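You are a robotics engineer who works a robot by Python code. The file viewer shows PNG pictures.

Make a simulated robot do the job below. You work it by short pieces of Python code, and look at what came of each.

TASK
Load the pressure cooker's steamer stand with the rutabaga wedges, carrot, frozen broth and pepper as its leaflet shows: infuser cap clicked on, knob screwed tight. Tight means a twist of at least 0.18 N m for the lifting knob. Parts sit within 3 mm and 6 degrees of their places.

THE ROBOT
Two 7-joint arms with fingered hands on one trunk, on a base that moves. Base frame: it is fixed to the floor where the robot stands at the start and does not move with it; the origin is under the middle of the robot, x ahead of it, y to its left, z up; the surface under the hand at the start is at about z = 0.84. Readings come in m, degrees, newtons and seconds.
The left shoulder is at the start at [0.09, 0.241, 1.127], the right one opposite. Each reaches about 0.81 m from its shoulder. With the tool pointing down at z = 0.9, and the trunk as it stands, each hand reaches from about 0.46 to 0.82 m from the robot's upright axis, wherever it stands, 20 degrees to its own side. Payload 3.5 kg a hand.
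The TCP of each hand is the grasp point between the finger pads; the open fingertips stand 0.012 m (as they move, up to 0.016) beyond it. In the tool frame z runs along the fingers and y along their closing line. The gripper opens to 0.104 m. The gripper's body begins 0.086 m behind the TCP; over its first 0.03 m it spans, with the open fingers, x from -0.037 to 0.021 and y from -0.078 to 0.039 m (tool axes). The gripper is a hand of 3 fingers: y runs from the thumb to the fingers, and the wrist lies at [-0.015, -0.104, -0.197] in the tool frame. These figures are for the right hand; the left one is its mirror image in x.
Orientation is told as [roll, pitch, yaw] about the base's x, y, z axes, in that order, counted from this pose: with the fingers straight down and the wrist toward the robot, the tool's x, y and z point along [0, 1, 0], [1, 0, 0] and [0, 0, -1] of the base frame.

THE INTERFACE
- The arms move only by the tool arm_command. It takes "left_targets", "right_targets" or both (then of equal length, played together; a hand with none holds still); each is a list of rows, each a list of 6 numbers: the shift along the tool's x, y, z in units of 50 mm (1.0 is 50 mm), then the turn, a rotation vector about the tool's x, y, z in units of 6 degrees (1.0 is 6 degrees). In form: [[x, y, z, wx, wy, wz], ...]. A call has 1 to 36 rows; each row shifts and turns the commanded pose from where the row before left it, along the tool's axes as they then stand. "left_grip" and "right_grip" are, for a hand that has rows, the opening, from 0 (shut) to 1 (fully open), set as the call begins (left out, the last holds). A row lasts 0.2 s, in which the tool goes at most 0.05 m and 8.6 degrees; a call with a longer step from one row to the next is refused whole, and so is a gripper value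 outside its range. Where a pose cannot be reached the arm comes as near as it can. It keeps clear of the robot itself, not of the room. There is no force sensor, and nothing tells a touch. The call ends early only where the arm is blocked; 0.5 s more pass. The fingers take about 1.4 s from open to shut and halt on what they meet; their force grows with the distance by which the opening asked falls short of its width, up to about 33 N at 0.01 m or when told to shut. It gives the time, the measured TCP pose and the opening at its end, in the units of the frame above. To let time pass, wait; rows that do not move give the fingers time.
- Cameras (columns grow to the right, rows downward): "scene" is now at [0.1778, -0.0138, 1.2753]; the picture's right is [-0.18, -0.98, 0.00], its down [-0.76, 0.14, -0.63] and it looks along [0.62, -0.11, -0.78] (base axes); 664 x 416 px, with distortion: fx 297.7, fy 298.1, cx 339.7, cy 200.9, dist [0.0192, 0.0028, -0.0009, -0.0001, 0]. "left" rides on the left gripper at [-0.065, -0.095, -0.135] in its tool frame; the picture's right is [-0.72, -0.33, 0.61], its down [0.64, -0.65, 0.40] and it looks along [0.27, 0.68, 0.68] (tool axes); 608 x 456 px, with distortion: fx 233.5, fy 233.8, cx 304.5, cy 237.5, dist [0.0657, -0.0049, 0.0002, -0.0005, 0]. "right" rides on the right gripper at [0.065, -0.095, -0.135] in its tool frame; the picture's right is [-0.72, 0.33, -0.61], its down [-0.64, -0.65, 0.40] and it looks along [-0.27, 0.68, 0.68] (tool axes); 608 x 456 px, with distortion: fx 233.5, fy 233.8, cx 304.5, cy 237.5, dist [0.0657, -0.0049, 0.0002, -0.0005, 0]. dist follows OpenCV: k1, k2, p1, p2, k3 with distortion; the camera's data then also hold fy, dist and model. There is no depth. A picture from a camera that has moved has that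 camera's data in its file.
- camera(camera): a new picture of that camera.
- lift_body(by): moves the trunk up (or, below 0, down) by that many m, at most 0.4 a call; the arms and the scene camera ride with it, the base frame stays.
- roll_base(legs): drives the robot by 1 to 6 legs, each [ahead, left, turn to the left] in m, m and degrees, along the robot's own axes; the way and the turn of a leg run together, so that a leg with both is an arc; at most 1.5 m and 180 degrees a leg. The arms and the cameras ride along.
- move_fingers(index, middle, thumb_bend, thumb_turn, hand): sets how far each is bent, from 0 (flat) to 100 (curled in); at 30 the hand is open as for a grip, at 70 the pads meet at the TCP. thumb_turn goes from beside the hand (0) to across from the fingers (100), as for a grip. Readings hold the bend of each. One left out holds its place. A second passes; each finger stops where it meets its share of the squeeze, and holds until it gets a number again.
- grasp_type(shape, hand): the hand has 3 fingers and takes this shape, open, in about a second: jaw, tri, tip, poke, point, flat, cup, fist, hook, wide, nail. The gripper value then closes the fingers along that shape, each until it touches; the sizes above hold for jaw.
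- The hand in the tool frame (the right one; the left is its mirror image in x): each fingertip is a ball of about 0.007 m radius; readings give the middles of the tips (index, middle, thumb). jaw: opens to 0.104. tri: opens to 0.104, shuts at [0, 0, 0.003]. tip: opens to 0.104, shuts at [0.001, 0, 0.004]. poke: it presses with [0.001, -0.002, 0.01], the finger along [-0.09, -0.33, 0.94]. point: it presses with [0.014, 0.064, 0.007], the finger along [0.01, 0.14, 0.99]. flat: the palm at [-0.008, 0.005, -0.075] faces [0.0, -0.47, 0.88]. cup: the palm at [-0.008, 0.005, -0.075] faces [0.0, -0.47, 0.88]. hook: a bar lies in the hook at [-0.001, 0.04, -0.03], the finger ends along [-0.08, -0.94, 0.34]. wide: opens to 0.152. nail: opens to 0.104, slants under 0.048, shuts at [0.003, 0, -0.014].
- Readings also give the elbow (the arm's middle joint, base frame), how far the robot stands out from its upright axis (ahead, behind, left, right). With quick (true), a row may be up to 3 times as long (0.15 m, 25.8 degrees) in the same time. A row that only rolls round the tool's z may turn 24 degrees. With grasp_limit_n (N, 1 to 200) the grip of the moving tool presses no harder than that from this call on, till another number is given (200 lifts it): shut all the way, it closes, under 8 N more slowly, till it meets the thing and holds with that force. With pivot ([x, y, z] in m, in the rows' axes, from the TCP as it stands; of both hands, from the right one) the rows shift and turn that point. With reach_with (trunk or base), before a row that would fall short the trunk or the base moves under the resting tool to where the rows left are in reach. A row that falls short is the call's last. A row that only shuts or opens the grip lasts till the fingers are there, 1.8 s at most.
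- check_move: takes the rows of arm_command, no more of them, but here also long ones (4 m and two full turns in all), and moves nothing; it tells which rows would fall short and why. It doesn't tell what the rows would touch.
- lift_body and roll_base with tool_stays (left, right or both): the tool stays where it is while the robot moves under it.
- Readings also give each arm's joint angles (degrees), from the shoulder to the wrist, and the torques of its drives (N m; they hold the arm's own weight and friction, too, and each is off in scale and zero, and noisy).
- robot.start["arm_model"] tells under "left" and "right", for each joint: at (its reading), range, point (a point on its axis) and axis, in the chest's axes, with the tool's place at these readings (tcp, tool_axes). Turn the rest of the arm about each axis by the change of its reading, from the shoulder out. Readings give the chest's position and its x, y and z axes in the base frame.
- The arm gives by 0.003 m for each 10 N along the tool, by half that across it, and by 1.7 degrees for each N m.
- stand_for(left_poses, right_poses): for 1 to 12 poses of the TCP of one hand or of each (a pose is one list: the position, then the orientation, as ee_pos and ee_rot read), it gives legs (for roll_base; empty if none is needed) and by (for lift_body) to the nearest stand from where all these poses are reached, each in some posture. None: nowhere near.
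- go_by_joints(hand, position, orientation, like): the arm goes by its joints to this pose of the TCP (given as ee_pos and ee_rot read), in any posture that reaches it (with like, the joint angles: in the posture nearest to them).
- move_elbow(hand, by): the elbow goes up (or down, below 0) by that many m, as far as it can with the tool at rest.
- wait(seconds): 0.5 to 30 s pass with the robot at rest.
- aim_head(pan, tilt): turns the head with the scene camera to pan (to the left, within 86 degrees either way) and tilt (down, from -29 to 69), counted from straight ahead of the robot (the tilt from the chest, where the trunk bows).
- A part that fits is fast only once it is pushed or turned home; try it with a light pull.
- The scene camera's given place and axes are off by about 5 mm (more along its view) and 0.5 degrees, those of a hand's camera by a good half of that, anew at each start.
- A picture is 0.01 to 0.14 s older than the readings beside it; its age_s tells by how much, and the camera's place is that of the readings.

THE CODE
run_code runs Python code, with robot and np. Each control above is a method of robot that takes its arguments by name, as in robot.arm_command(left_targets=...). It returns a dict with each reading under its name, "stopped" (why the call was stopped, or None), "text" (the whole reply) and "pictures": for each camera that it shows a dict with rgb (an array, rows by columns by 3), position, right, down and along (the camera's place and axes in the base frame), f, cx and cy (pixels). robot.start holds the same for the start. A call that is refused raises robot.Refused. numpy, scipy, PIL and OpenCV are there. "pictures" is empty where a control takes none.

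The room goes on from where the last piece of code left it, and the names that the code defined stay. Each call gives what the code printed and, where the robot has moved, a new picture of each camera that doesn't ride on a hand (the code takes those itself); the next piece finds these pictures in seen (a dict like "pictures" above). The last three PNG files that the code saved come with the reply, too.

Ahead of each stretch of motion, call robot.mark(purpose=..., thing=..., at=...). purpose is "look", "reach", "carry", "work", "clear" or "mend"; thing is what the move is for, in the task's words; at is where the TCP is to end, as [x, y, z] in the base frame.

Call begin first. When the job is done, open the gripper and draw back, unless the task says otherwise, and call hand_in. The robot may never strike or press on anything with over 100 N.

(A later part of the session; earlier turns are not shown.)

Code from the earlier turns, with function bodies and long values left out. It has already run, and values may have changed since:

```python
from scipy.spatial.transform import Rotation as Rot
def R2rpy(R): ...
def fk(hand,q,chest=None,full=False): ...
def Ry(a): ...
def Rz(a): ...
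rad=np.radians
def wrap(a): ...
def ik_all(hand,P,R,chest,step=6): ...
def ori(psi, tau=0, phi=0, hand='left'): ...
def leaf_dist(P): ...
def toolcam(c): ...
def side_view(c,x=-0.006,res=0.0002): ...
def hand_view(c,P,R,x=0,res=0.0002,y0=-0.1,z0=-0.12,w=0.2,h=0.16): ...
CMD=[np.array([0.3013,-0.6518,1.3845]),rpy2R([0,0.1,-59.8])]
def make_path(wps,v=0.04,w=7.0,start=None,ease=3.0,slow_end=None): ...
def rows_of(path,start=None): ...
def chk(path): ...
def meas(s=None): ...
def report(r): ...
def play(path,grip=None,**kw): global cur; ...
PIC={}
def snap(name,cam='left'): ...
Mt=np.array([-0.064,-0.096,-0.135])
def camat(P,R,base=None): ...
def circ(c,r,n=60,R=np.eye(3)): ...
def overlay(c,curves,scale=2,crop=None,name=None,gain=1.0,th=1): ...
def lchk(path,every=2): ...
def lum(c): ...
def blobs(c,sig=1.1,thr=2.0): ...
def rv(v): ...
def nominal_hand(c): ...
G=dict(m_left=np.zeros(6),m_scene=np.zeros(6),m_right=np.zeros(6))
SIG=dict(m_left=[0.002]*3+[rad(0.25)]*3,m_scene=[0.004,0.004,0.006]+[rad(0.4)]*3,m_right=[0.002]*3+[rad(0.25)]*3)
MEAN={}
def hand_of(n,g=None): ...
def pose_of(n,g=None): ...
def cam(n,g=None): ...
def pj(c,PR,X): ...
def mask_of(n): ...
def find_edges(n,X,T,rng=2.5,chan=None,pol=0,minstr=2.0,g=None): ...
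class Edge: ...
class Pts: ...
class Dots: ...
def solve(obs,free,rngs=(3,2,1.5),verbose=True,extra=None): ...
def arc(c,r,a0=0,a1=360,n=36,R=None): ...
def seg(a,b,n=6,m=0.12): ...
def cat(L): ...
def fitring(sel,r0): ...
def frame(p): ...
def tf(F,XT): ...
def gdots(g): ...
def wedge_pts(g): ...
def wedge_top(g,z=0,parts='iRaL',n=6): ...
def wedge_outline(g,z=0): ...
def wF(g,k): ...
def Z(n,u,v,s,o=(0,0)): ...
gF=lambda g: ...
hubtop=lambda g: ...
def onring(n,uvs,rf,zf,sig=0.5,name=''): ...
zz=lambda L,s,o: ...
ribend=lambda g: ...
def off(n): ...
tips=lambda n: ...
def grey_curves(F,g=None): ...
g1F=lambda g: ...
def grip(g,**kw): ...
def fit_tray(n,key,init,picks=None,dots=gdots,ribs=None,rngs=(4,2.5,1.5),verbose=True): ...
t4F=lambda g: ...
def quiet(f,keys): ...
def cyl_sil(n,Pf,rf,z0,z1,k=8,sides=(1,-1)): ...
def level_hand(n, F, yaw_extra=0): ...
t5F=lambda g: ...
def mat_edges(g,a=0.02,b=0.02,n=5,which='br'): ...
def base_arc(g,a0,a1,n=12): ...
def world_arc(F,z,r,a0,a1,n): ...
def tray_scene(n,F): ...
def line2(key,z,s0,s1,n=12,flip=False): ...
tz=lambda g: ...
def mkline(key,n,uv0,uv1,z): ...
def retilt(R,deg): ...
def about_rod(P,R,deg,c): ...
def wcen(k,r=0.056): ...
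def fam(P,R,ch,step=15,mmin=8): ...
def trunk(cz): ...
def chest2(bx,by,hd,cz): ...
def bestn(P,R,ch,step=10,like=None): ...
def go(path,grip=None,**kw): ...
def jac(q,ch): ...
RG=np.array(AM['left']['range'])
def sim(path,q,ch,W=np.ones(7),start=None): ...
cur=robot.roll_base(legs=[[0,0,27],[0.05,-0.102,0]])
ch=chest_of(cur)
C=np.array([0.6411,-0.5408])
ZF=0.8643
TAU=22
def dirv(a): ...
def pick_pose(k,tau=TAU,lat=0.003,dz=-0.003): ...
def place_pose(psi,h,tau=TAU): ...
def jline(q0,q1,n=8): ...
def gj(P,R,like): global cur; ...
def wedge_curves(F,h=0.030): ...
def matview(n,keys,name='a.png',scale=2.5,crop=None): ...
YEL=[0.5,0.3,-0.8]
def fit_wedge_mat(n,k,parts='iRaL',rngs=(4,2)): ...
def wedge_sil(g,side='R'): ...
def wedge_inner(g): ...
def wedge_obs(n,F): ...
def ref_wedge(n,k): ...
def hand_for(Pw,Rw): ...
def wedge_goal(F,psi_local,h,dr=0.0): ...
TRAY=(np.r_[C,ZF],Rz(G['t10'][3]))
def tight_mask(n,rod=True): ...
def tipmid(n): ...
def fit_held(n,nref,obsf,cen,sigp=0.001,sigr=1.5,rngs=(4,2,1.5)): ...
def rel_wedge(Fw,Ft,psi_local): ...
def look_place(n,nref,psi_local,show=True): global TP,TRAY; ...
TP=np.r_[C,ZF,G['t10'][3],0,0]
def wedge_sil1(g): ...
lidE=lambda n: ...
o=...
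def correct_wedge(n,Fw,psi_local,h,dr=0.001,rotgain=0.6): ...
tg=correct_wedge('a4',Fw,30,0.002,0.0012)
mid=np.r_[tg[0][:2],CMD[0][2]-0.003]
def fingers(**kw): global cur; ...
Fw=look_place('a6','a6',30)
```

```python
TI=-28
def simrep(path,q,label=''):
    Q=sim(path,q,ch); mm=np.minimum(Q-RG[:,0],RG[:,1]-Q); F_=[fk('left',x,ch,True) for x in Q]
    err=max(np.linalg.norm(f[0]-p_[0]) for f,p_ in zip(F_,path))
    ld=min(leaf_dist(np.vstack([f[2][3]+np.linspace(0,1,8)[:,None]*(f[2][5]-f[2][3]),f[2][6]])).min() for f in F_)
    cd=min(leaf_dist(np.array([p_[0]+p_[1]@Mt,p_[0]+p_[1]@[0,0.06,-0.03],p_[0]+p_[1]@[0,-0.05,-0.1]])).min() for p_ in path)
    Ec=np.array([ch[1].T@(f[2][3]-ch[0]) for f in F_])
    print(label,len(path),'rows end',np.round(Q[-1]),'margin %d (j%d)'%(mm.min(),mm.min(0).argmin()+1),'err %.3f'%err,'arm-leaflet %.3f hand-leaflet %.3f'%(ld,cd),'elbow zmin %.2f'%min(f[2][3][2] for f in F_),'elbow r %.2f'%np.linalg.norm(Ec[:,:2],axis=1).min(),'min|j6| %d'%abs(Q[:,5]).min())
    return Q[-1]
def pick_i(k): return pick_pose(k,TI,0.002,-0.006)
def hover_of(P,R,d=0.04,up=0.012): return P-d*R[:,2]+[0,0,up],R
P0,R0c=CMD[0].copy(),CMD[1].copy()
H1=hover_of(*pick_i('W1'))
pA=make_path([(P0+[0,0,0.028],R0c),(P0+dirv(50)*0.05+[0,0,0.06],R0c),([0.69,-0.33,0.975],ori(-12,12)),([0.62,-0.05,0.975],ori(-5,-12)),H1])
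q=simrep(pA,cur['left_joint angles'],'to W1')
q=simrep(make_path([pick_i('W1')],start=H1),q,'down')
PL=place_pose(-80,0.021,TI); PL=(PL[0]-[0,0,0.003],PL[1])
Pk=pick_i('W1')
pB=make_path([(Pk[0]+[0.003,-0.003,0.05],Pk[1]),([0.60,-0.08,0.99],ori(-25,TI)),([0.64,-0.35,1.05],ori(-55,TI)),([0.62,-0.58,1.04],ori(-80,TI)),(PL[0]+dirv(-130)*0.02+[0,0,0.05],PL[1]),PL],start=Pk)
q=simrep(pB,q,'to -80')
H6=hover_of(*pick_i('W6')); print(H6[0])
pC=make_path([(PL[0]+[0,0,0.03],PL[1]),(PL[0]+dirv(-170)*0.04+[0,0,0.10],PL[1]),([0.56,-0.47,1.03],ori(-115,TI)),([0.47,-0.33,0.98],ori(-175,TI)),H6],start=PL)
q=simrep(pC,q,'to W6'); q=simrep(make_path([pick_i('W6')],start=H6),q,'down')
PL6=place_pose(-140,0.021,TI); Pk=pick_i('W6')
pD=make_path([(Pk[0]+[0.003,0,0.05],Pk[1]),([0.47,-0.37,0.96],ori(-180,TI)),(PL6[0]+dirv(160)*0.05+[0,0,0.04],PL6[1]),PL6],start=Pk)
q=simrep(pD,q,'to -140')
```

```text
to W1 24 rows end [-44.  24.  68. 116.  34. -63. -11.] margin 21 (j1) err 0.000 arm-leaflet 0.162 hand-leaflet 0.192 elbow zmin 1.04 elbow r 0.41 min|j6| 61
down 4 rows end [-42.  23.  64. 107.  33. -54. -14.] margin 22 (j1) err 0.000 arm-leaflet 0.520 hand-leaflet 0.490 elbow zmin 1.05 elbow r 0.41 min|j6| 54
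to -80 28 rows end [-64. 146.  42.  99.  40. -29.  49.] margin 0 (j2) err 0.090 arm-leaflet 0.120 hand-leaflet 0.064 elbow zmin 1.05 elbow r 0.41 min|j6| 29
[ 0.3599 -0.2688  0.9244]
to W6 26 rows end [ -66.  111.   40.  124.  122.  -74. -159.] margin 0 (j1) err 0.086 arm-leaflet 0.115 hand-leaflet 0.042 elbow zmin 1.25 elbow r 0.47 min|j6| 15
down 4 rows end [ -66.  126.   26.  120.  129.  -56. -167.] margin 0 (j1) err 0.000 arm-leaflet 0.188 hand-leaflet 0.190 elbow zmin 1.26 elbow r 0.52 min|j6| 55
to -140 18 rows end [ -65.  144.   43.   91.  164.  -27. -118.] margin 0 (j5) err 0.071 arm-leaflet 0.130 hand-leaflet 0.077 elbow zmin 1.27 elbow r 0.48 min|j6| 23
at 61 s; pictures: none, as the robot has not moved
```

```python
def out_and_to(k,psi):
    P0,R0c=CMD[0].copy(),CMD[1].copy(); H=hover_of(*pick_pose(k)); ak=np.degrees(G[k][2])
    first=make_path([(P0+[0,0,0.026],R0c)],v=0.012,ease=2)[:-1]
    rest=make_path([(P0+[0,0,0.026],R0c),(P0+dirv(psi+70)*0.05+[0,0,0.055],R0c),([0.69,-0.33,0.965],ori(psi*0.6+ak*0.4,TAU)),([0.56,-0.10,0.96],ori(psi*0.25+ak*0.75,TAU)),H],start=first[-1],v=0.042,ease=2.5)
    return first+rest,H
pA,H=out_and_to('W5',-20)
q=simrep(pA,cur['left_joint angles'],'to W5'); q=simrep(make_path([pick_pose('W5')],start=H),q,'down')
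def carry_to(P0,R0c,hov,psi):
    a0=R2rpy(R0c)[2]
    return make_path([(P0+[0.002,-0.002,0.045],R0c),([0.56,-0.12,0.965],ori(a0*0.75+psi*0.25,TAU)),([0.69,-0.32,0.965],ori(a0*0.3+psi*0.7,TAU)),(hov[0]+dirv(psi+35)*0.045+[0,0,0.035],hov[1]),hov],v=0.04,w=6,start=(P0,R0c))
hv=place_pose(40,0.021); q=simrep(carry_to(*pick_pose('W5'),hv,40),q,'to 40')
q=simrep([place_pose(40,0.002)]+[place_pose(a,0.002) for a in np.linspace(40,-20,12)],q,'swing')
print(np.round([x[0] for x in pA[:8]],3))
```

```text
to W5 25 rows end [-42.   7.  84. 118.  88. -85. -22.] margin 23 (j1) err 0.000 arm-leaflet 0.162 hand-leaflet 0.192 elbow zmin 1.03 elbow r 0.36 min|j6| 61
down 4 rows end [-39.   3.  78. 116.  82. -81. -27.] margin 24 (j1) err 0.000 arm-leaflet 0.483 hand-leaflet 0.462 elbow zmin 1.02 elbow r 0.33 min|j6| 80
to 40 21 rows end [ 42.   7. -22.  81. -19. -93.  94.] margin 15 (j4) err 0.000 arm-leaflet 0.094 hand-leaflet 0.195 elbow zmin 1.00 elbow r 0.33 min|j6| 80
swing 13 rows end [ 48.  19. -25.  68.  30. -59.  36.] margin 24 (j6) err 0.000 arm-leaflet 0.098 hand-leaflet 0.201 elbow zmin 1.00 elbow r 0.36 min|j6| 59
[[ 0.697 -0.561  0.898]
 [ 0.697 -0.561  0.904]
 [ 0.697 -0.561  0.913]
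 [ 0.697 -0.561  0.92 ]
 [ 0.699 -0.559  0.927]
 [ 0.713 -0.547  0.941]
 [ 0.729 -0.516  0.952]
 [ 0.725 -0.477  0.957]]
at 61 s; pictures: none, as the robot has not moved
```

```python
def leave_and_hover(k,psi,name):
    pA,H=out_and_to(k,psi); simrep(pA,cur['left_joint angles'],'to '+k)
    robot.mark(purpose='clear',thing='rutabaga wedge',at=list(map(float,pA[4][0])))
    go(pA[:5])
    return pA,H
pA,H=out_and_to('W5',-20)
robot.mark(purpose='reach',thing='rutabaga wedge',at=list(map(float,pick_pose('W5')[0])))
go(pA); snap('b2'); snap('b2s','scene')
tight_mask('b2',rod=False); fit_wedge_mat('b2','W5','iRa')
matview('b2',['W1','W3','W4','W5'])
overlay(cam('b2s'),[],7,(465,160,615,270),'b.png',gain=1.2)
```

```text
t 66.8 stopped None pos [0.3858 0.0128 0.9284] dP(mm) [ 0.8  1.9 -0.8] dR [0.21 0.07 0.16] gap 0.0631 bend [43.0, 43.0, 48.0, 100.0]
   q [-42.3, 7.7, 83.5, 117.5, 87.6, -84.5, -21.7] elbow [0.0602, -0.0242, 1.0398] chest z 1.2382 tq [-6.19, 4.57, 4.81, 2.43, 0.54, 0.36, 0.12]
W5 centre shift mm [ 0.  -1.2] dyaw -0.9 n 22 rms 0.65
at 67 s; pictures: scene, a.png, b.png
```

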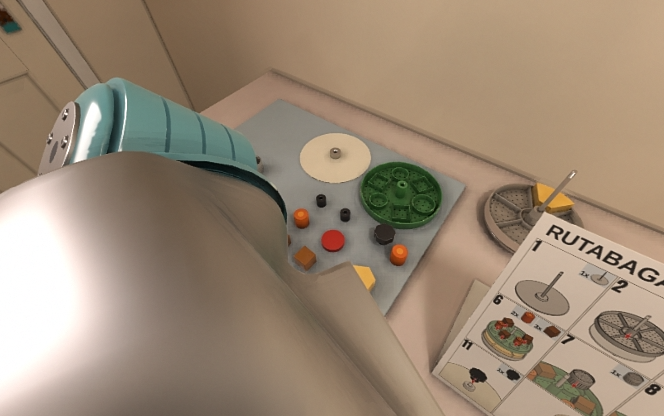

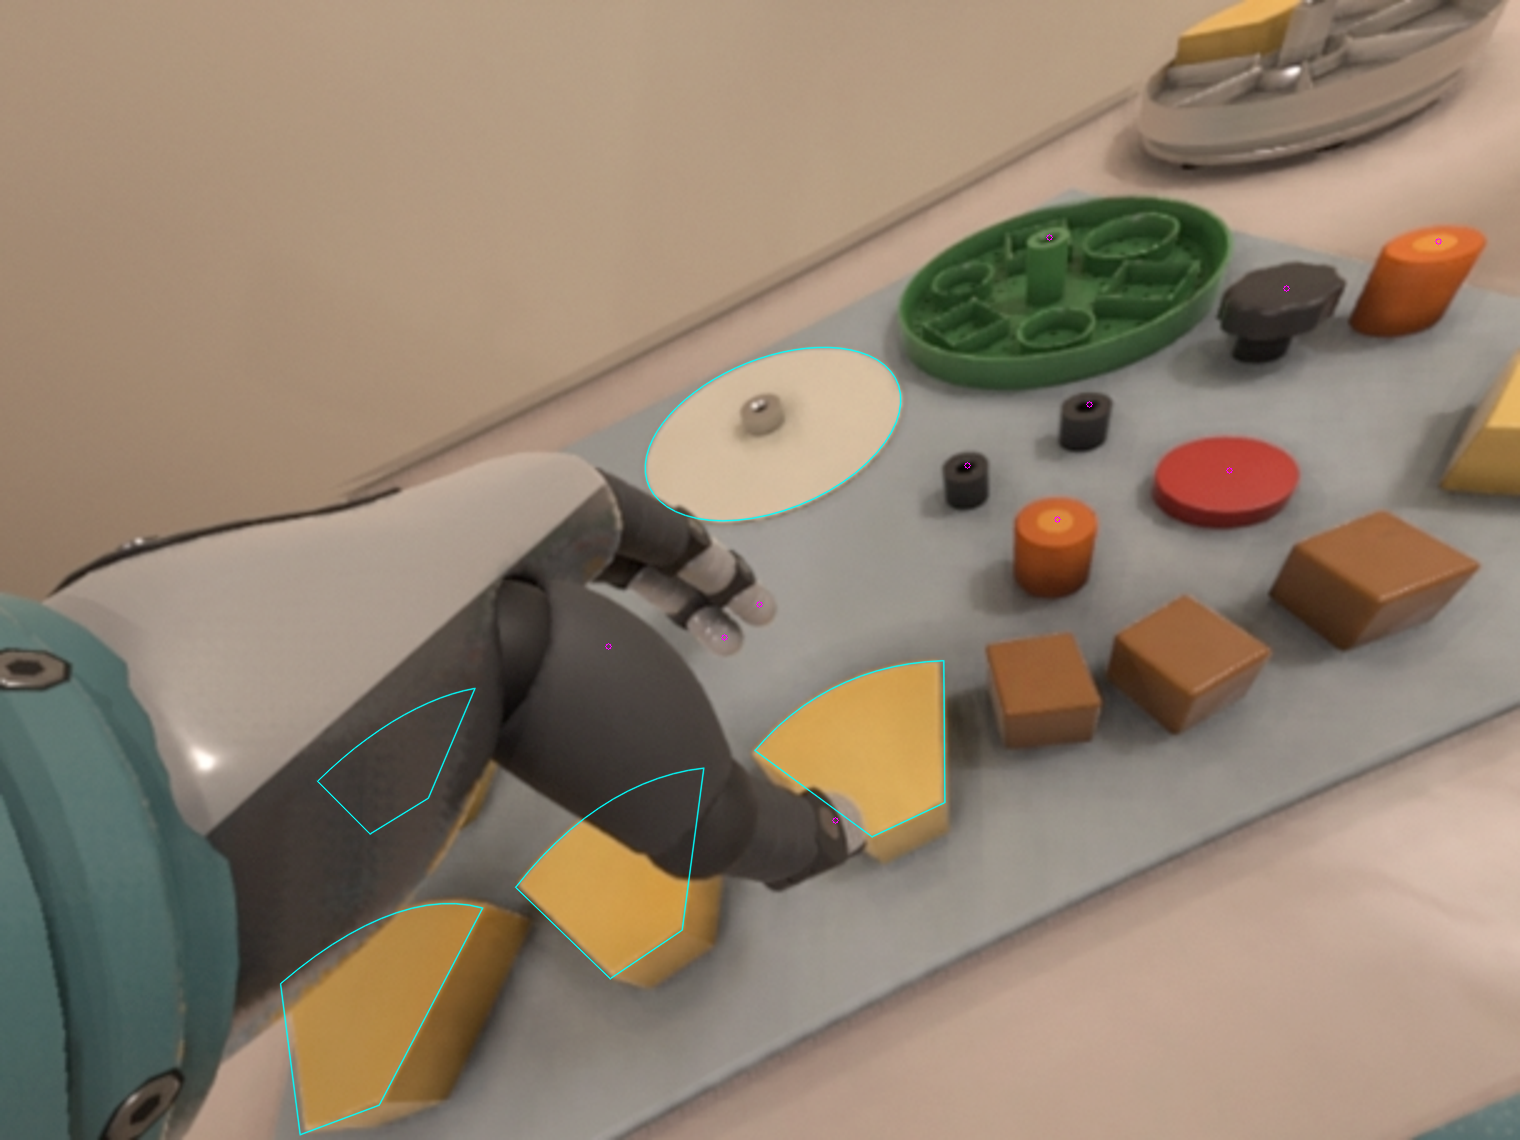

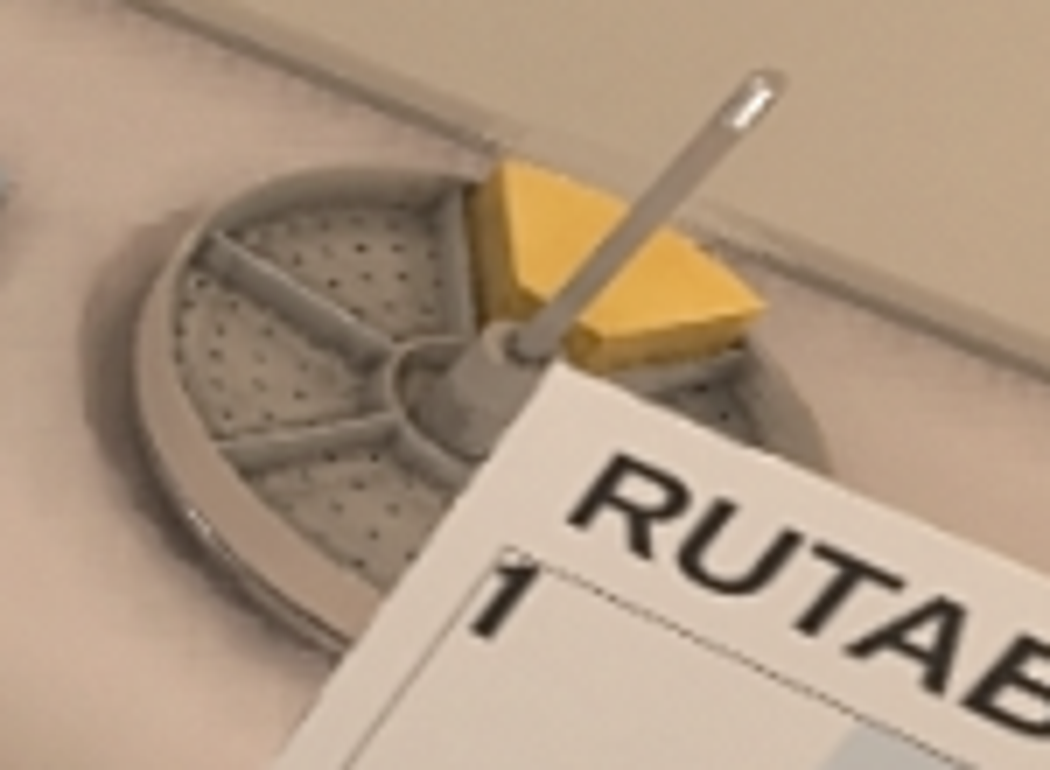

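```python
def pick_wedge(k,nh,tag):
    Pp,Rp=pick_pose(k,lat=0.002); dP,dR=off(nh)
    robot.mark(purpose='reach',thing='rutabaga wedge',at=list(map(float,Pp)))
    go(make_path([(Pp+0.6*dP,dR@Rp)],v=0.02),grip=0.70); n=tag+'p'; snap(n); tight_mask(n,rod=False)
    old=wcen(k); o=wedge_obs(n,lambda g:wF(g,k)); solve(o,[k],rngs=(5,2,1.5),verbose=False); r_=o[0].res(G,pose_of(n))*o[0].sig
    e=pick_pose(k,lat=0.002)[0]-hand_of(n)[0]; print('grasp offset mm',np.round(e*1000,1),'n',len(r_),'rms',np.sqrt(np.mean(r_**2)).round(2))
    if np.linalg.norm(e[:2])>0.003 or abs(e[2])>0.002 or len(r_)<20 or np.sqrt(np.mean(r_**2))>0.7:
        overlay(cam(n),wedge_curves(wF(G,k))+tips(n),2.5,None,'a.png'); raise RuntimeError('look first')
    grip(0,grasp_limit_n=12); n=tag+'g'; snap(n); tight_mask(n,rod=False); print(cur['left_fingertips'])
    if not 0.042<cur['left_finger_gap']<0.058:
        overlay(cam(n),wedge_curves(wF(G,k))+tips(n),2.5,None,'a.png'); raise RuntimeError('gap')
    ref_wedge(n,k); return n
def carry_wedge(nref,psi_local,tag):
    Ft=(np.r_[C,ZF],Rz(TP[3])); psi=np.degrees(TP[3])+psi_local; psi=wrap(psi)
    hov=hand_for(*wedge_goal(Ft,psi_local,0.022,0.002))
    p=carry_to(CMD[0].copy(),CMD[1].copy(),hov,psi); simrep(p,cur['left_joint angles'],'carry')
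    robot.mark(purpose='carry',thing='rutabaga wedge',at=list(map(float,hov[0]-[0,0,0.02])))
    go(p); snap(tag+'h'); print(cur['left_fingertips'])
    return look_place(tag+'h',nref,psi_local)
nref=pick_wedge('W5','b2','b')
Fw=carry_wedge(nref,90,'b')
```

```text
t 68.3 stopped None pos [ 0.3833 -0.0076  0.8796] dP(mm) [ 0.9 -1.1 -0.6] dR [-0.18  0.   -0.03] gap 0.0741 bend [42.0, 42.0, 42.0, 99.0]
   q [-38.3, 3.3, 77.7, 115.6, 82.4, -81.9, -27.8] elbow [0.0558, -0.0471, 1.019] chest z 1.2384 tq [-5.63, 3.74, 4.77, 2.98, 0.69, 0.32, 0.05]
grasp offset mm [-0.   2.6 -0.2] n 27 rms 0.18
t 69.8 stopped None pos [ 0.3835 -0.0076  0.8799] dP(mm) [ 1.1 -1.1 -0.3] dR [-0.1  -0.11 -0.03] gap 0.0523 bend [51.0, 50.0, 47.0, 99.0]
   q [-38.3, 3.3, 77.7, 115.6, 82.4, -81.9, -27.7] elbow [0.0558, -0.0471, 1.019] chest z 1.2384 tq [-5.91, 3.57, 4.95, 2.84, 0.66, 0.23, 0.05]
[[-0.0066, 0.0308, 0.0046], [0.0114, 0.0336, 0.0043], [-0.0001, -0.0377, 0.0031]]
bg/sil:25,0.21 bg/in:8,0.27
W5 [ 0.3238  0.0011 -0.1283] +- [0.0001 0.0002 0.0035]
in hand: centre [-0.0005 -0.0041 -0.0027]
carry 21 rows end [ 42.   7. -21.  81. -19. -92.  92.] margin 15 (j4) err 0.000 arm-leaflet 0.098 hand-leaflet 0.198 elbow zmin 1.00 elbow r 0.33 min|j6| 80
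t 74.4 stopped None pos [ 0.688  -0.5006  0.9125] dP(mm) [-0.6  0.2 -0.5] dR [-0.01 -0.03 -0.12] gap 0.0485 bend [52.0, 52.0, 51.0, 100.0]
   q [43.9, 11.0, -26.7, 80.1, -13.8, -92.6, 97.0] elbow [0.3986, -0.2749, 1.0196] chest z 1.2395 tq [11.72, 0.27, 3.02, 4.61, -0.56, 0.49, 0.04]
[[-0.0058, 0.0303, 0.0035], [0.0112, 0.0296, 0.0038], [-0.0009, -0.0339, 0.0032]]
bh/dots:108,0.38
tray [ 0.6393 -0.5423  0.8652 -0.8617  0.0138  0.0243] +- [0.     0.0001 0.0001 0.0007 0.0038 0.0056]
centre [ 0.6393 -0.5423  0.8652] normal [ 0.0243 -0.0138  0.9996] tilt 1.6 yaw -49.4 | in hand [ 0.017  -0.0645  0.045 ] [-0.4043  0.013  -0.9145]
held: slip mm [ 0.9  0.5 -1.8] deg [-2.   0.5  0.3] [(24, 0.32), (4, 0.13)]
wedge vs compartment: radial,side,height mm [ 5.2  0.  20.3] deg [-2.8  1.2  0.3]
at 74 s; pictures: scene, a.png
```

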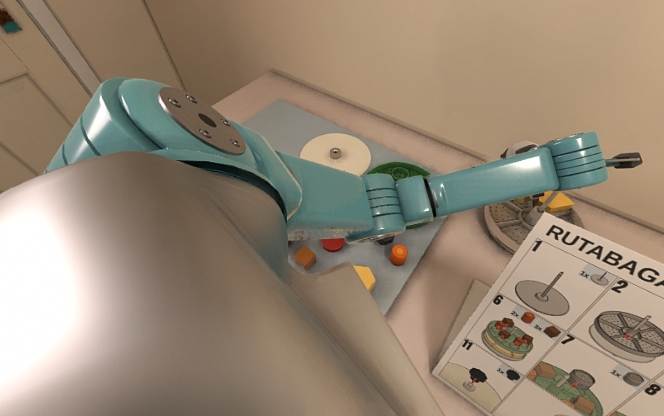

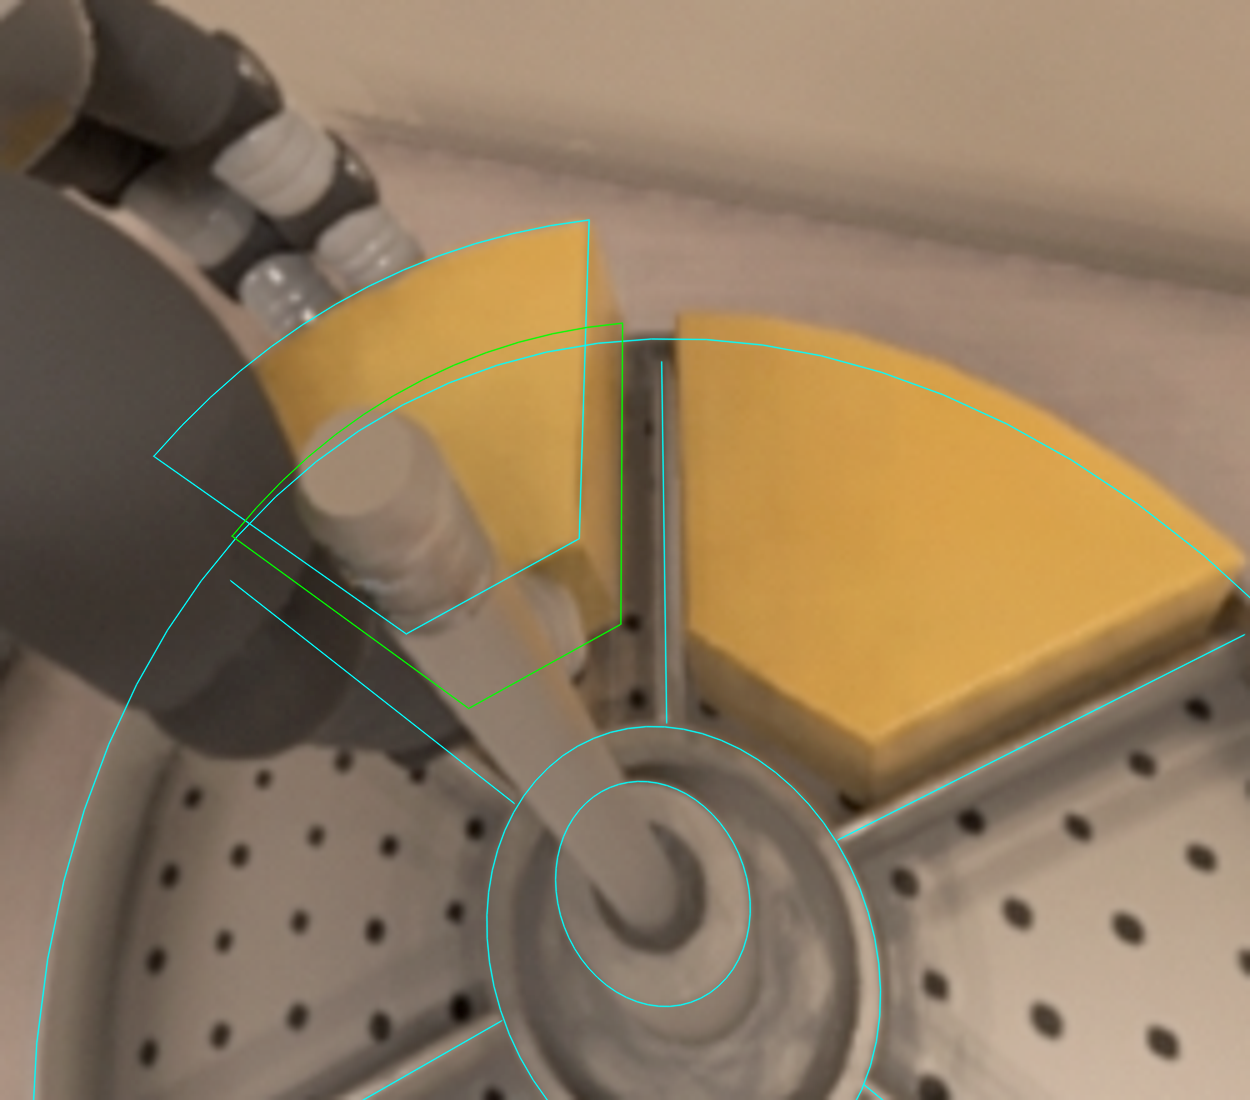

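```python
def lower_wedge(nh,nref,Fw,psi_local,tag,h=0.0015):
    tg=correct_wedge(nh,Fw,psi_local,h,0.0012); print('correction mm',np.round((tg[0]-CMD[0])*1000,1))
    assert np.linalg.norm((tg[0]-CMD[0])[:2])<0.008
    mid=np.r_[tg[0][:2],CMD[0][2]-0.004]
    robot.mark(purpose='carry',thing='rutabaga wedge',at=list(map(float,tg[0])))
    go(make_path([(mid,tg[1]),tg],v=0.007,ease=2)); snap(tag+'d'); print(cur['left_fingertips'])
    return look_place(tag+'d',nref,psi_local)
Fw=lower_wedge('bh',nref,Fw,90,'b')
CC={}
CC[-20]=np.array([0.6409,-0.5409,0.8631])+off('a5')[0]
CC[40]=TRAY[0]+off('bd')[0]; print(CC)
```

```text
correction mm [ -3.1  -3.5 -18.7]
t 75.9 stopped None pos [ 0.6859 -0.5032  0.894 ] dP(mm) [ 0.5  1.2 -0.3] dR [-0.13 -0.04  0.11] gap 0.0481 bend [53.0, 52.0, 51.0, 100.0]
   q [43.8, 9.8, -27.7, 76.6, -15.1, -91.1, 97.7] elbow [0.3941, -0.2772, 1.0155] chest z 1.2395 tq [11.92, -0.21, 2.81, 4.18, -0.66, 0.36, 0.09]
[[-0.0058, 0.0303, 0.0035], [0.0112, 0.0296, 0.0038], [0.0001, -0.0338, 0.0027]]
bd/dots:106,0.49
tray [ 0.6395 -0.5424  0.8638 -0.8592  0.0211  0.0266] +- [0.     0.     0.0001 0.0007 0.0032 0.005 ]
centre [ 0.6395 -0.5424  0.8638] normal [ 0.0266 -0.0211  0.9994] tilt 1.94 yaw -49.2 | in hand [ 0.0098 -0.0607  0.028 ] [-0.3849  0.0217 -0.9227]
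held: slip mm [ 0.1  1.  -1.6] deg [-0.5  1.1  1.9] [(14, 0.72), (7, 0.19)]
wedge vs compartment: radial,side,height mm [1.5 1.2 2.5] deg [-0.1  0.2  1.7]
{-20: array([ 0.6404, -0.5409,  0.8629]), 40: array([ 0.6391, -0.5429,  0.8638])}
at 76 s; pictures: scene, a.png
```

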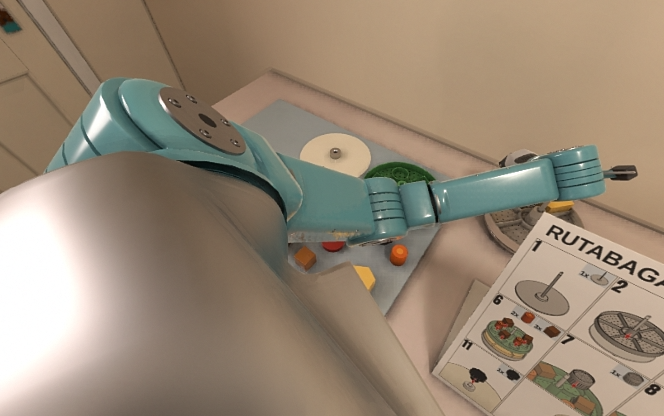

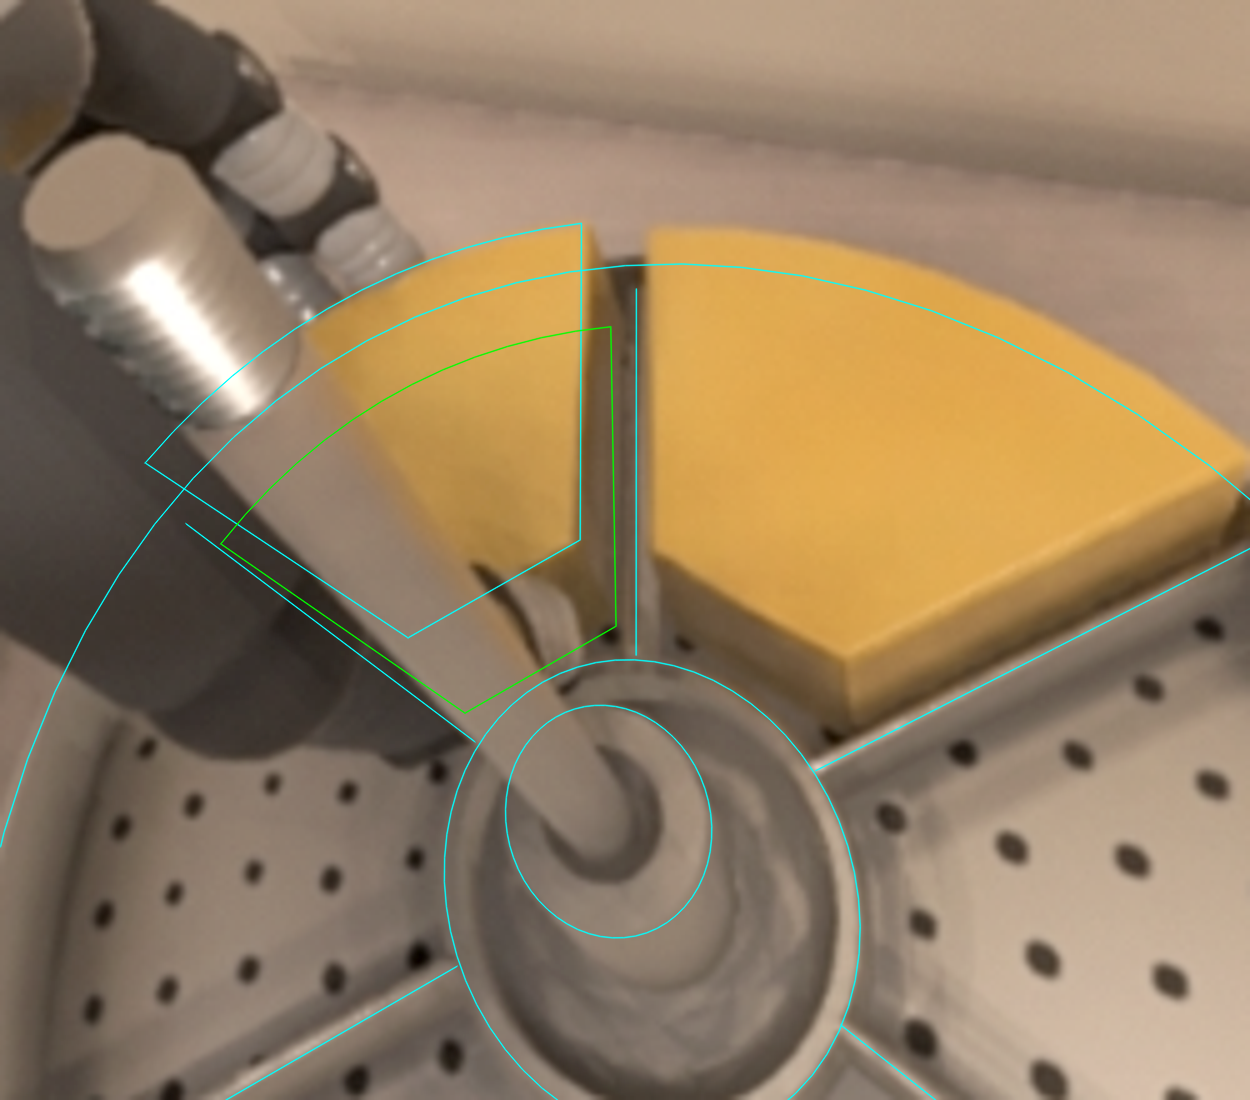

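```python
def swing(deg,c0,c1,nref,psi_local,tag):
    global TP
    P0,R0c=CMD[0].copy(),CMD[1].copy(); N=13; tt=np.arange(1,N+1)/N; f=tt-np.sin(2*np.pi*tt)/(2*np.pi)*0.8; p=[]
    for s in f:
        Q=Rz(rad(deg*s)); c=c0*(1-s)+c1*s; c[2]=c0[2]; p.append((c+Q@(P0-c0),Q@R0c))
    simrep(p,cur['left_joint angles'],'swing')
    robot.mark(purpose='work',thing='grey steamer tray',at=list(map(float,p[-1][0])))
    go(p); snap(tag+'s'); print(cur['left_fingertips'])
    best_=None; n=tag+'s'; tight_mask(n)
    D=Dots(n,None,bs=1.3,thr=0.6); Qt=Rz(rad(deg))[:2,:2]@TP[4:6]
    for da in np.arange(-8,8.1,0.5):
        t_=np.r_[c1[:2],TP[2],TP[3]+rad(deg+da),Qt]; F_=frame(t_); uv=pj(PIC[n],pose_of(n),gdots(G)@F_[1].T+F_[0])
        d=np.linalg.norm(uv[:,None]-D.B[None],axis=2).min(1); sc=np.exp(-d**2/8).sum()
        if best_ is None or sc>best_[0]: best_=(sc,t_)
    TP=best_[1]
    return look_place(n,nref,psi_local)
Fw=swing(-61.5,CC[40].copy(),CC[-20].copy(),nref,90,'b')
```

```text
swing 13 rows end [ 51.  21. -31.  66.  34. -57.  36.] margin 24 (j6) err 0.000 arm-leaflet 0.104 hand-leaflet 0.200 elbow zmin 1.02 elbow r 0.37 min|j6| 56
t 78.8 stopped None pos [ 0.697  -0.5621  0.8954] dP(mm) [0.6 1.1 1.1] dR [ 0.14 -0.11 -0.09] gap 0.0479 bend [53.0, 52.0, 51.0, 100.0]
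   q [50.9, 21.4, -31.7, 65.8, 33.8, -56.6, 35.5] elbow [0.4406, -0.243, 1.0522] chest z 1.24 tq [13.01, 2.07, 4.78, 4.33, 0.22, 0.73, 0.03]
[[-0.0058, 0.0303, 0.0035], [0.0112, 0.0296, 0.0038], [0.0001, -0.0338, 0.0027]]
bs/dots:106,0.47
tray [ 0.6404 -0.5418  0.8645 -1.9089 -0.0033  0.0079] +- [0.     0.     0.0001 0.0006 0.0047 0.0054]
centre [ 0.6404 -0.5418  0.8645] normal [0.0079 0.0033 1.    ] tilt 0.49 yaw -109.4 | in hand [ 0.0081 -0.0606  0.0285] [-0.3431  0.0222 -0.939 ]
held: slip mm [ 1.   1.1 -1.3] deg [ 2.2 -0.3  3. ] [(16, 0.88), (7, 0.86)]
wedge vs compartment: radial,side,height mm [1.6 2.7 2.9] deg [ 4.3 -0.7  1.2]
at 79 s; pictures: scene, a.png
```

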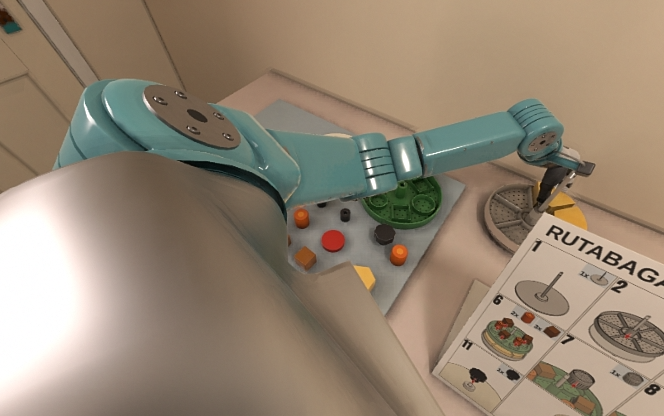

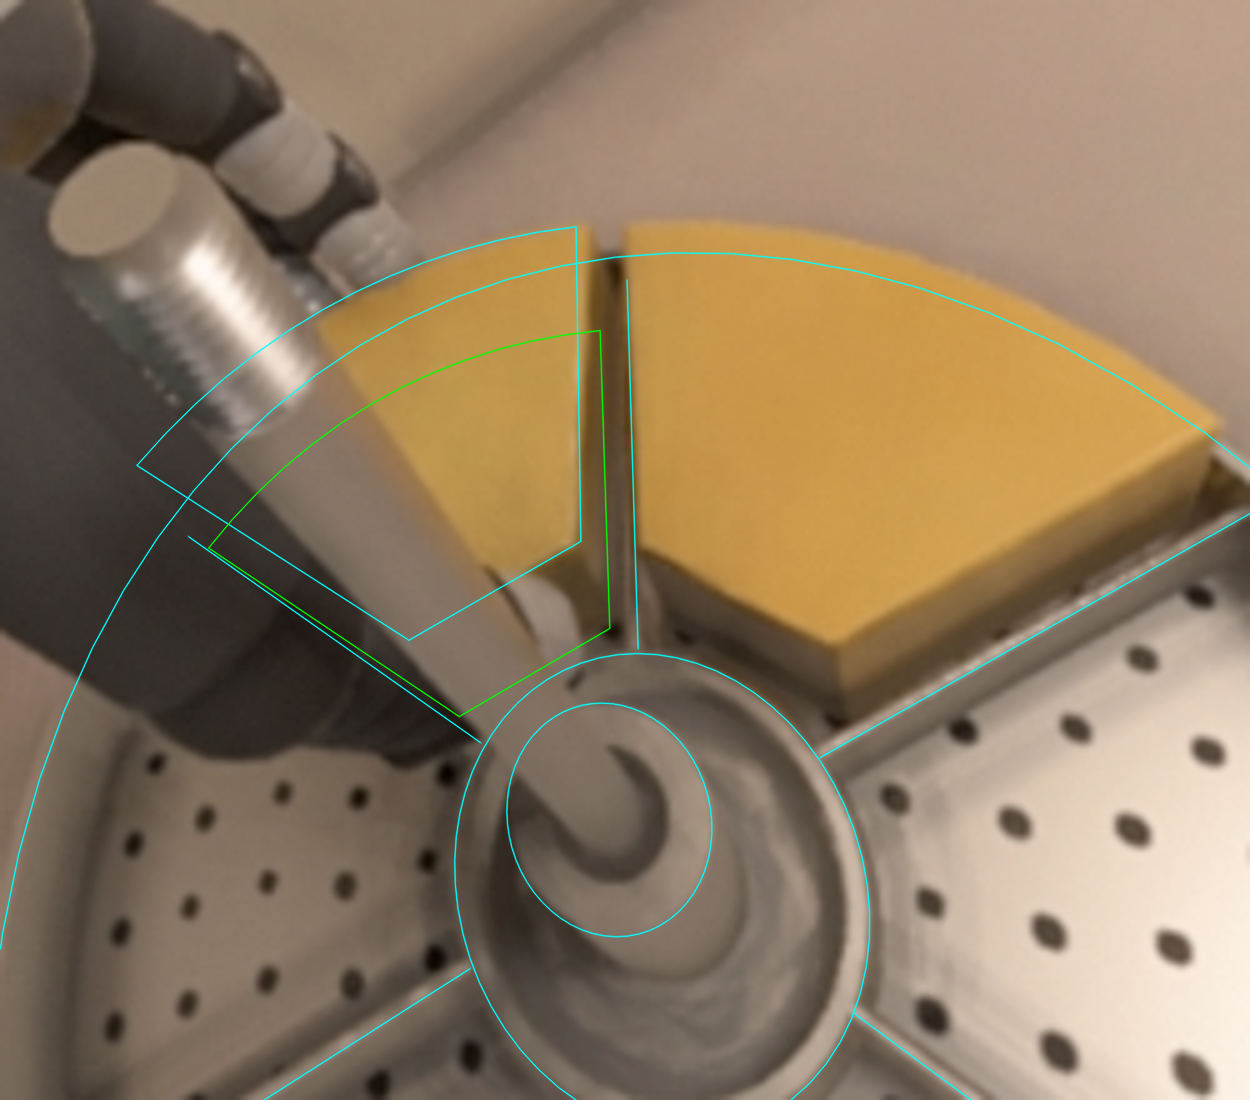

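```python
robot.mark(purpose='clear',thing='rutabaga wedge',at=list(map(float,CMD[0])))
fingers(index=43,middle=43); snap('br'); tight_mask('br')
P,R=fit_tray('br','tray',TP,verbose=False); TP=G['tray'].copy(); TRAY=(P,R)
overlay(cam('br'),grey_curves(TRAY),4,(200,180,520,456),'a.png',gain=1.2)
Pk=pick_i('W6'); H6=hover_of(*Pk); PL6=place_pose(-139.4,0.019,TI)
print(Pk[0],H6[0],PL6[0])
def carry6(Pk,PL6): return make_path([(Pk[0]+[0.003,0,0.05],Pk[1]),([0.47,-0.37,0.96],ori(-180,TI)),(PL6[0]+dirv(165)*0.05+[0,0,0.04],PL6[1]),PL6],start=Pk)
o,D=ik_all('left',*H6,ch,10); print(D)
for m,q,E,W in o:
    if m>3:
        print(int(m),np.round(q),np.round(E,2)); simrep(make_path([Pk],start=H6)+carry6(Pk,PL6),q,'      ')
```

```text
t 79.9 stopped None pos [ 0.6968 -0.5616  0.8956] dP(mm) [0.4 1.6 1.3] dR [ 0.14 -0.11  0.01] gap 0.0624 bend [43.0, 43.0, 48.0, 100.0]
   q [50.8, 21.5, -31.7, 65.9, 33.8, -56.7, 35.6] elbow [0.44, -0.2392, 1.0541] chest z 1.24 tq [13.14, 1.23, 4.62, 3.65, 0.01, 0.76, 0.02]
[[-0.0059, 0.0424, 0.0047], [0.0107, 0.0422, 0.0041], [-0.0004, -0.0351, 0.0033]]
centre [ 0.6402 -0.5417  0.8644] normal [ 0.0153 -0.0046  0.9999] tilt 0.91 yaw -109.2 | in hand [ 0.008  -0.0605  0.0287] [-0.3471  0.0312 -0.9373]
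[ 0.348  -0.2833  0.8771] [ 0.3599 -0.2688  0.9244] [ 0.5959 -0.5756  0.9103]
0.3230388032017101
3 [  15.   61.  -23.  124.  104. -111. -143.] [ 0.39 -0.01  1.09]
       22 rows end [ 51.  23. -32.  70.  75. -75. -96.] margin 2 (j6) err 0.000 arm-leaflet 0.127 hand-leaflet 0.076 elbow zmin 1.04 elbow r 0.43 min|j6| 75
3 [ 15.  61. -23. 124. -76. 111.  37.] [ 0.39 -0.01  1.09]
       22 rows end [  51.   23.  -32.   70. -105.   75.   84.] margin 2 (j6) err 0.000 arm-leaflet 0.127 hand-leaflet 0.076 elbow zmin 1.04 elbow r 0.43 min|j6| 75
12 [  25.   68.  -37.  124.  108. -103. -146.] [ 0.41 -0.01  1.12]
       22 rows end [ 55.  27. -42.  70.  83. -69. -95.] margin 11 (j6) err 0.000 arm-leaflet 0.127 hand-leaflet 0.076 elbow zmin 1.07 elbow r 0.44 min|j6| 69
12 [ 25.  68. -37. 124. -72. 103.  34.] [ 0.41 -0.01  1.12]
       22 rows end [ 55.  27. -42.  70. -97.  69.  85.] margin 11 (j6) err 0.000 arm-leaflet 0.127 hand-leaflet 0.076 elbow zmin 1.07 elbow r 0.44 min|j6| 69
19 [  45.   74.  -61.  124.  111.  -94. -149.] [ 0.43 -0.01  1.16]
       22 rows end [ 63.  33. -61.  70.  96. -59. -95.] margin 18 (j4) err 0.000 arm-leaflet 0.127 hand-leaflet 0.076 elbow zmin 1.11 elbow r 0.47 min|j6| 58
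19 [ 45.  74. -61. 124. -69.  94.  31.] [ 0.43 -0.01  1.16]
       22 rows end [ 63.  33. -61.  70. -84.  59.  85.] margin 18 (j4) err 0.000 arm-leaflet 0.127 hand-leaflet 0.076 elbow zmin 1.11 elbow r 0.47 min|j6| 58
19 [  77.   76.  -97.  124.  115.  -86. -153.] [ 0.44 -0.02  1.2 ]
       22 rows end [  80.   36.  -91.   70.  120.  -45. -101.] margin 18 (j7) err 0.000 arm-leaflet 0.127 hand-leaflet 0.076 elbow zmin 1.16 elbow r 0.48 min|j6| 40
19 [ 77.  76. -97. 124. -65.  86.  27.] [ 0.44 -0.02  1.2 ]
       22 rows end [ 80.  36. -91.  70. -60.  45.  79.] margin 18 (j4) err 0.000 arm-leaflet 0.127 hand-leaflet 0.076 elbow zmin 1.16 elbow r 0.48 min|j6| 40
15 [ 105.   72. -130.  124.  120.  -78. -157.] [ 0.45 -0.03  1.24]
       22 rows end [  93.   34. -115.   70.  146.  -36. -114.] margin 13 (j7) err 0.000 arm-leaflet 0.127 hand-leaflet 0.076 elbow zmin 1.21 elbow r 0.48 min|j6| 27
17 [ 105.   72. -130.  124.  -60.   78.   23.] [ 0.45 -0.03  1.24]
       22 rows end [  93.   34. -115.   70.  -34.   36.   66.] margin 15 (j3) err 0.000 arm-leaflet 0.127 hand-leaflet 0.076 elbow zmin 1.21 elbow r 0.48 min|j6| 27
6 [ -59.  114.   31.  124.  126.  -70. -162.] [ 0.47 -0.05  1.27]
       22 rows end [ -65.  144.   43.   90.  163.  -26. -118.] margin 0 (j1) err 0.071 arm-leaflet 0.127 hand-leaflet 0.076 elbow zmin 1.27 elbow r 0.48 min|j6| 23
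6 [-59. 114.  31. 124. -54.  70.  18.] [ 0.47 -0.05  1.27]
       22 rows end [-66. 145.  37.  87.  -0.  27.  46.] margin 0 (j1) err 0.058 arm-leaflet 0.127 hand-leaflet 0.076 elbow zmin 1.27 elbow r 0.48 min|j6| 22
3 [ -52.  122.   19.  124.  132.  -63. -168.] [ 0.47 -0.08  1.3 ]
       22 rows end [ -65.  144.   43.   90.  164.  -26. -118.] margin 0 (j5) err 0.071 arm-leaflet 0.127 hand-leaflet 0.076 elbow zmin 1.28 elbow r 0.48 min|j6| 23
14 [-52. 122.  19. 124. -48.  63.  12.] [ 0.47 -0.08  1.3 ]
       22 rows end [-65. 146.  35.  87.   3.  27.  43.] margin 0 (j2) err 0.058 arm-leaflet 0.127 hand-leaflet 0.076 elbow zmin 1.28 elbow r 0.47 min|j6| 22
16 [-48. 130.  11. 124. -40.  57.   4.] [ 0.48 -0.11  1.33]
       22 rows end [-64. 147.  34.  87.   5.  27.  42.] margin 0 (j2) err 0.059 arm-leaflet 0.127 hand-leaflet 0.076 elbow zmin 1.30 elbow r 0.47 min|j6| 22
8 [-46. 139.   4. 124. -30.  51.  -5.] [ 0.48 -0.15  1.35]
       22 rows end [-64. 147.  34.  87.   5.  27.  41.] margin 0 (j2) err 0.059 arm-leaflet 0.127 hand-leaflet 0.076 elbow zmin 1.30 elbow r 0.47 min|j6| 22
at 80 s; pictures: scene, a.png
```

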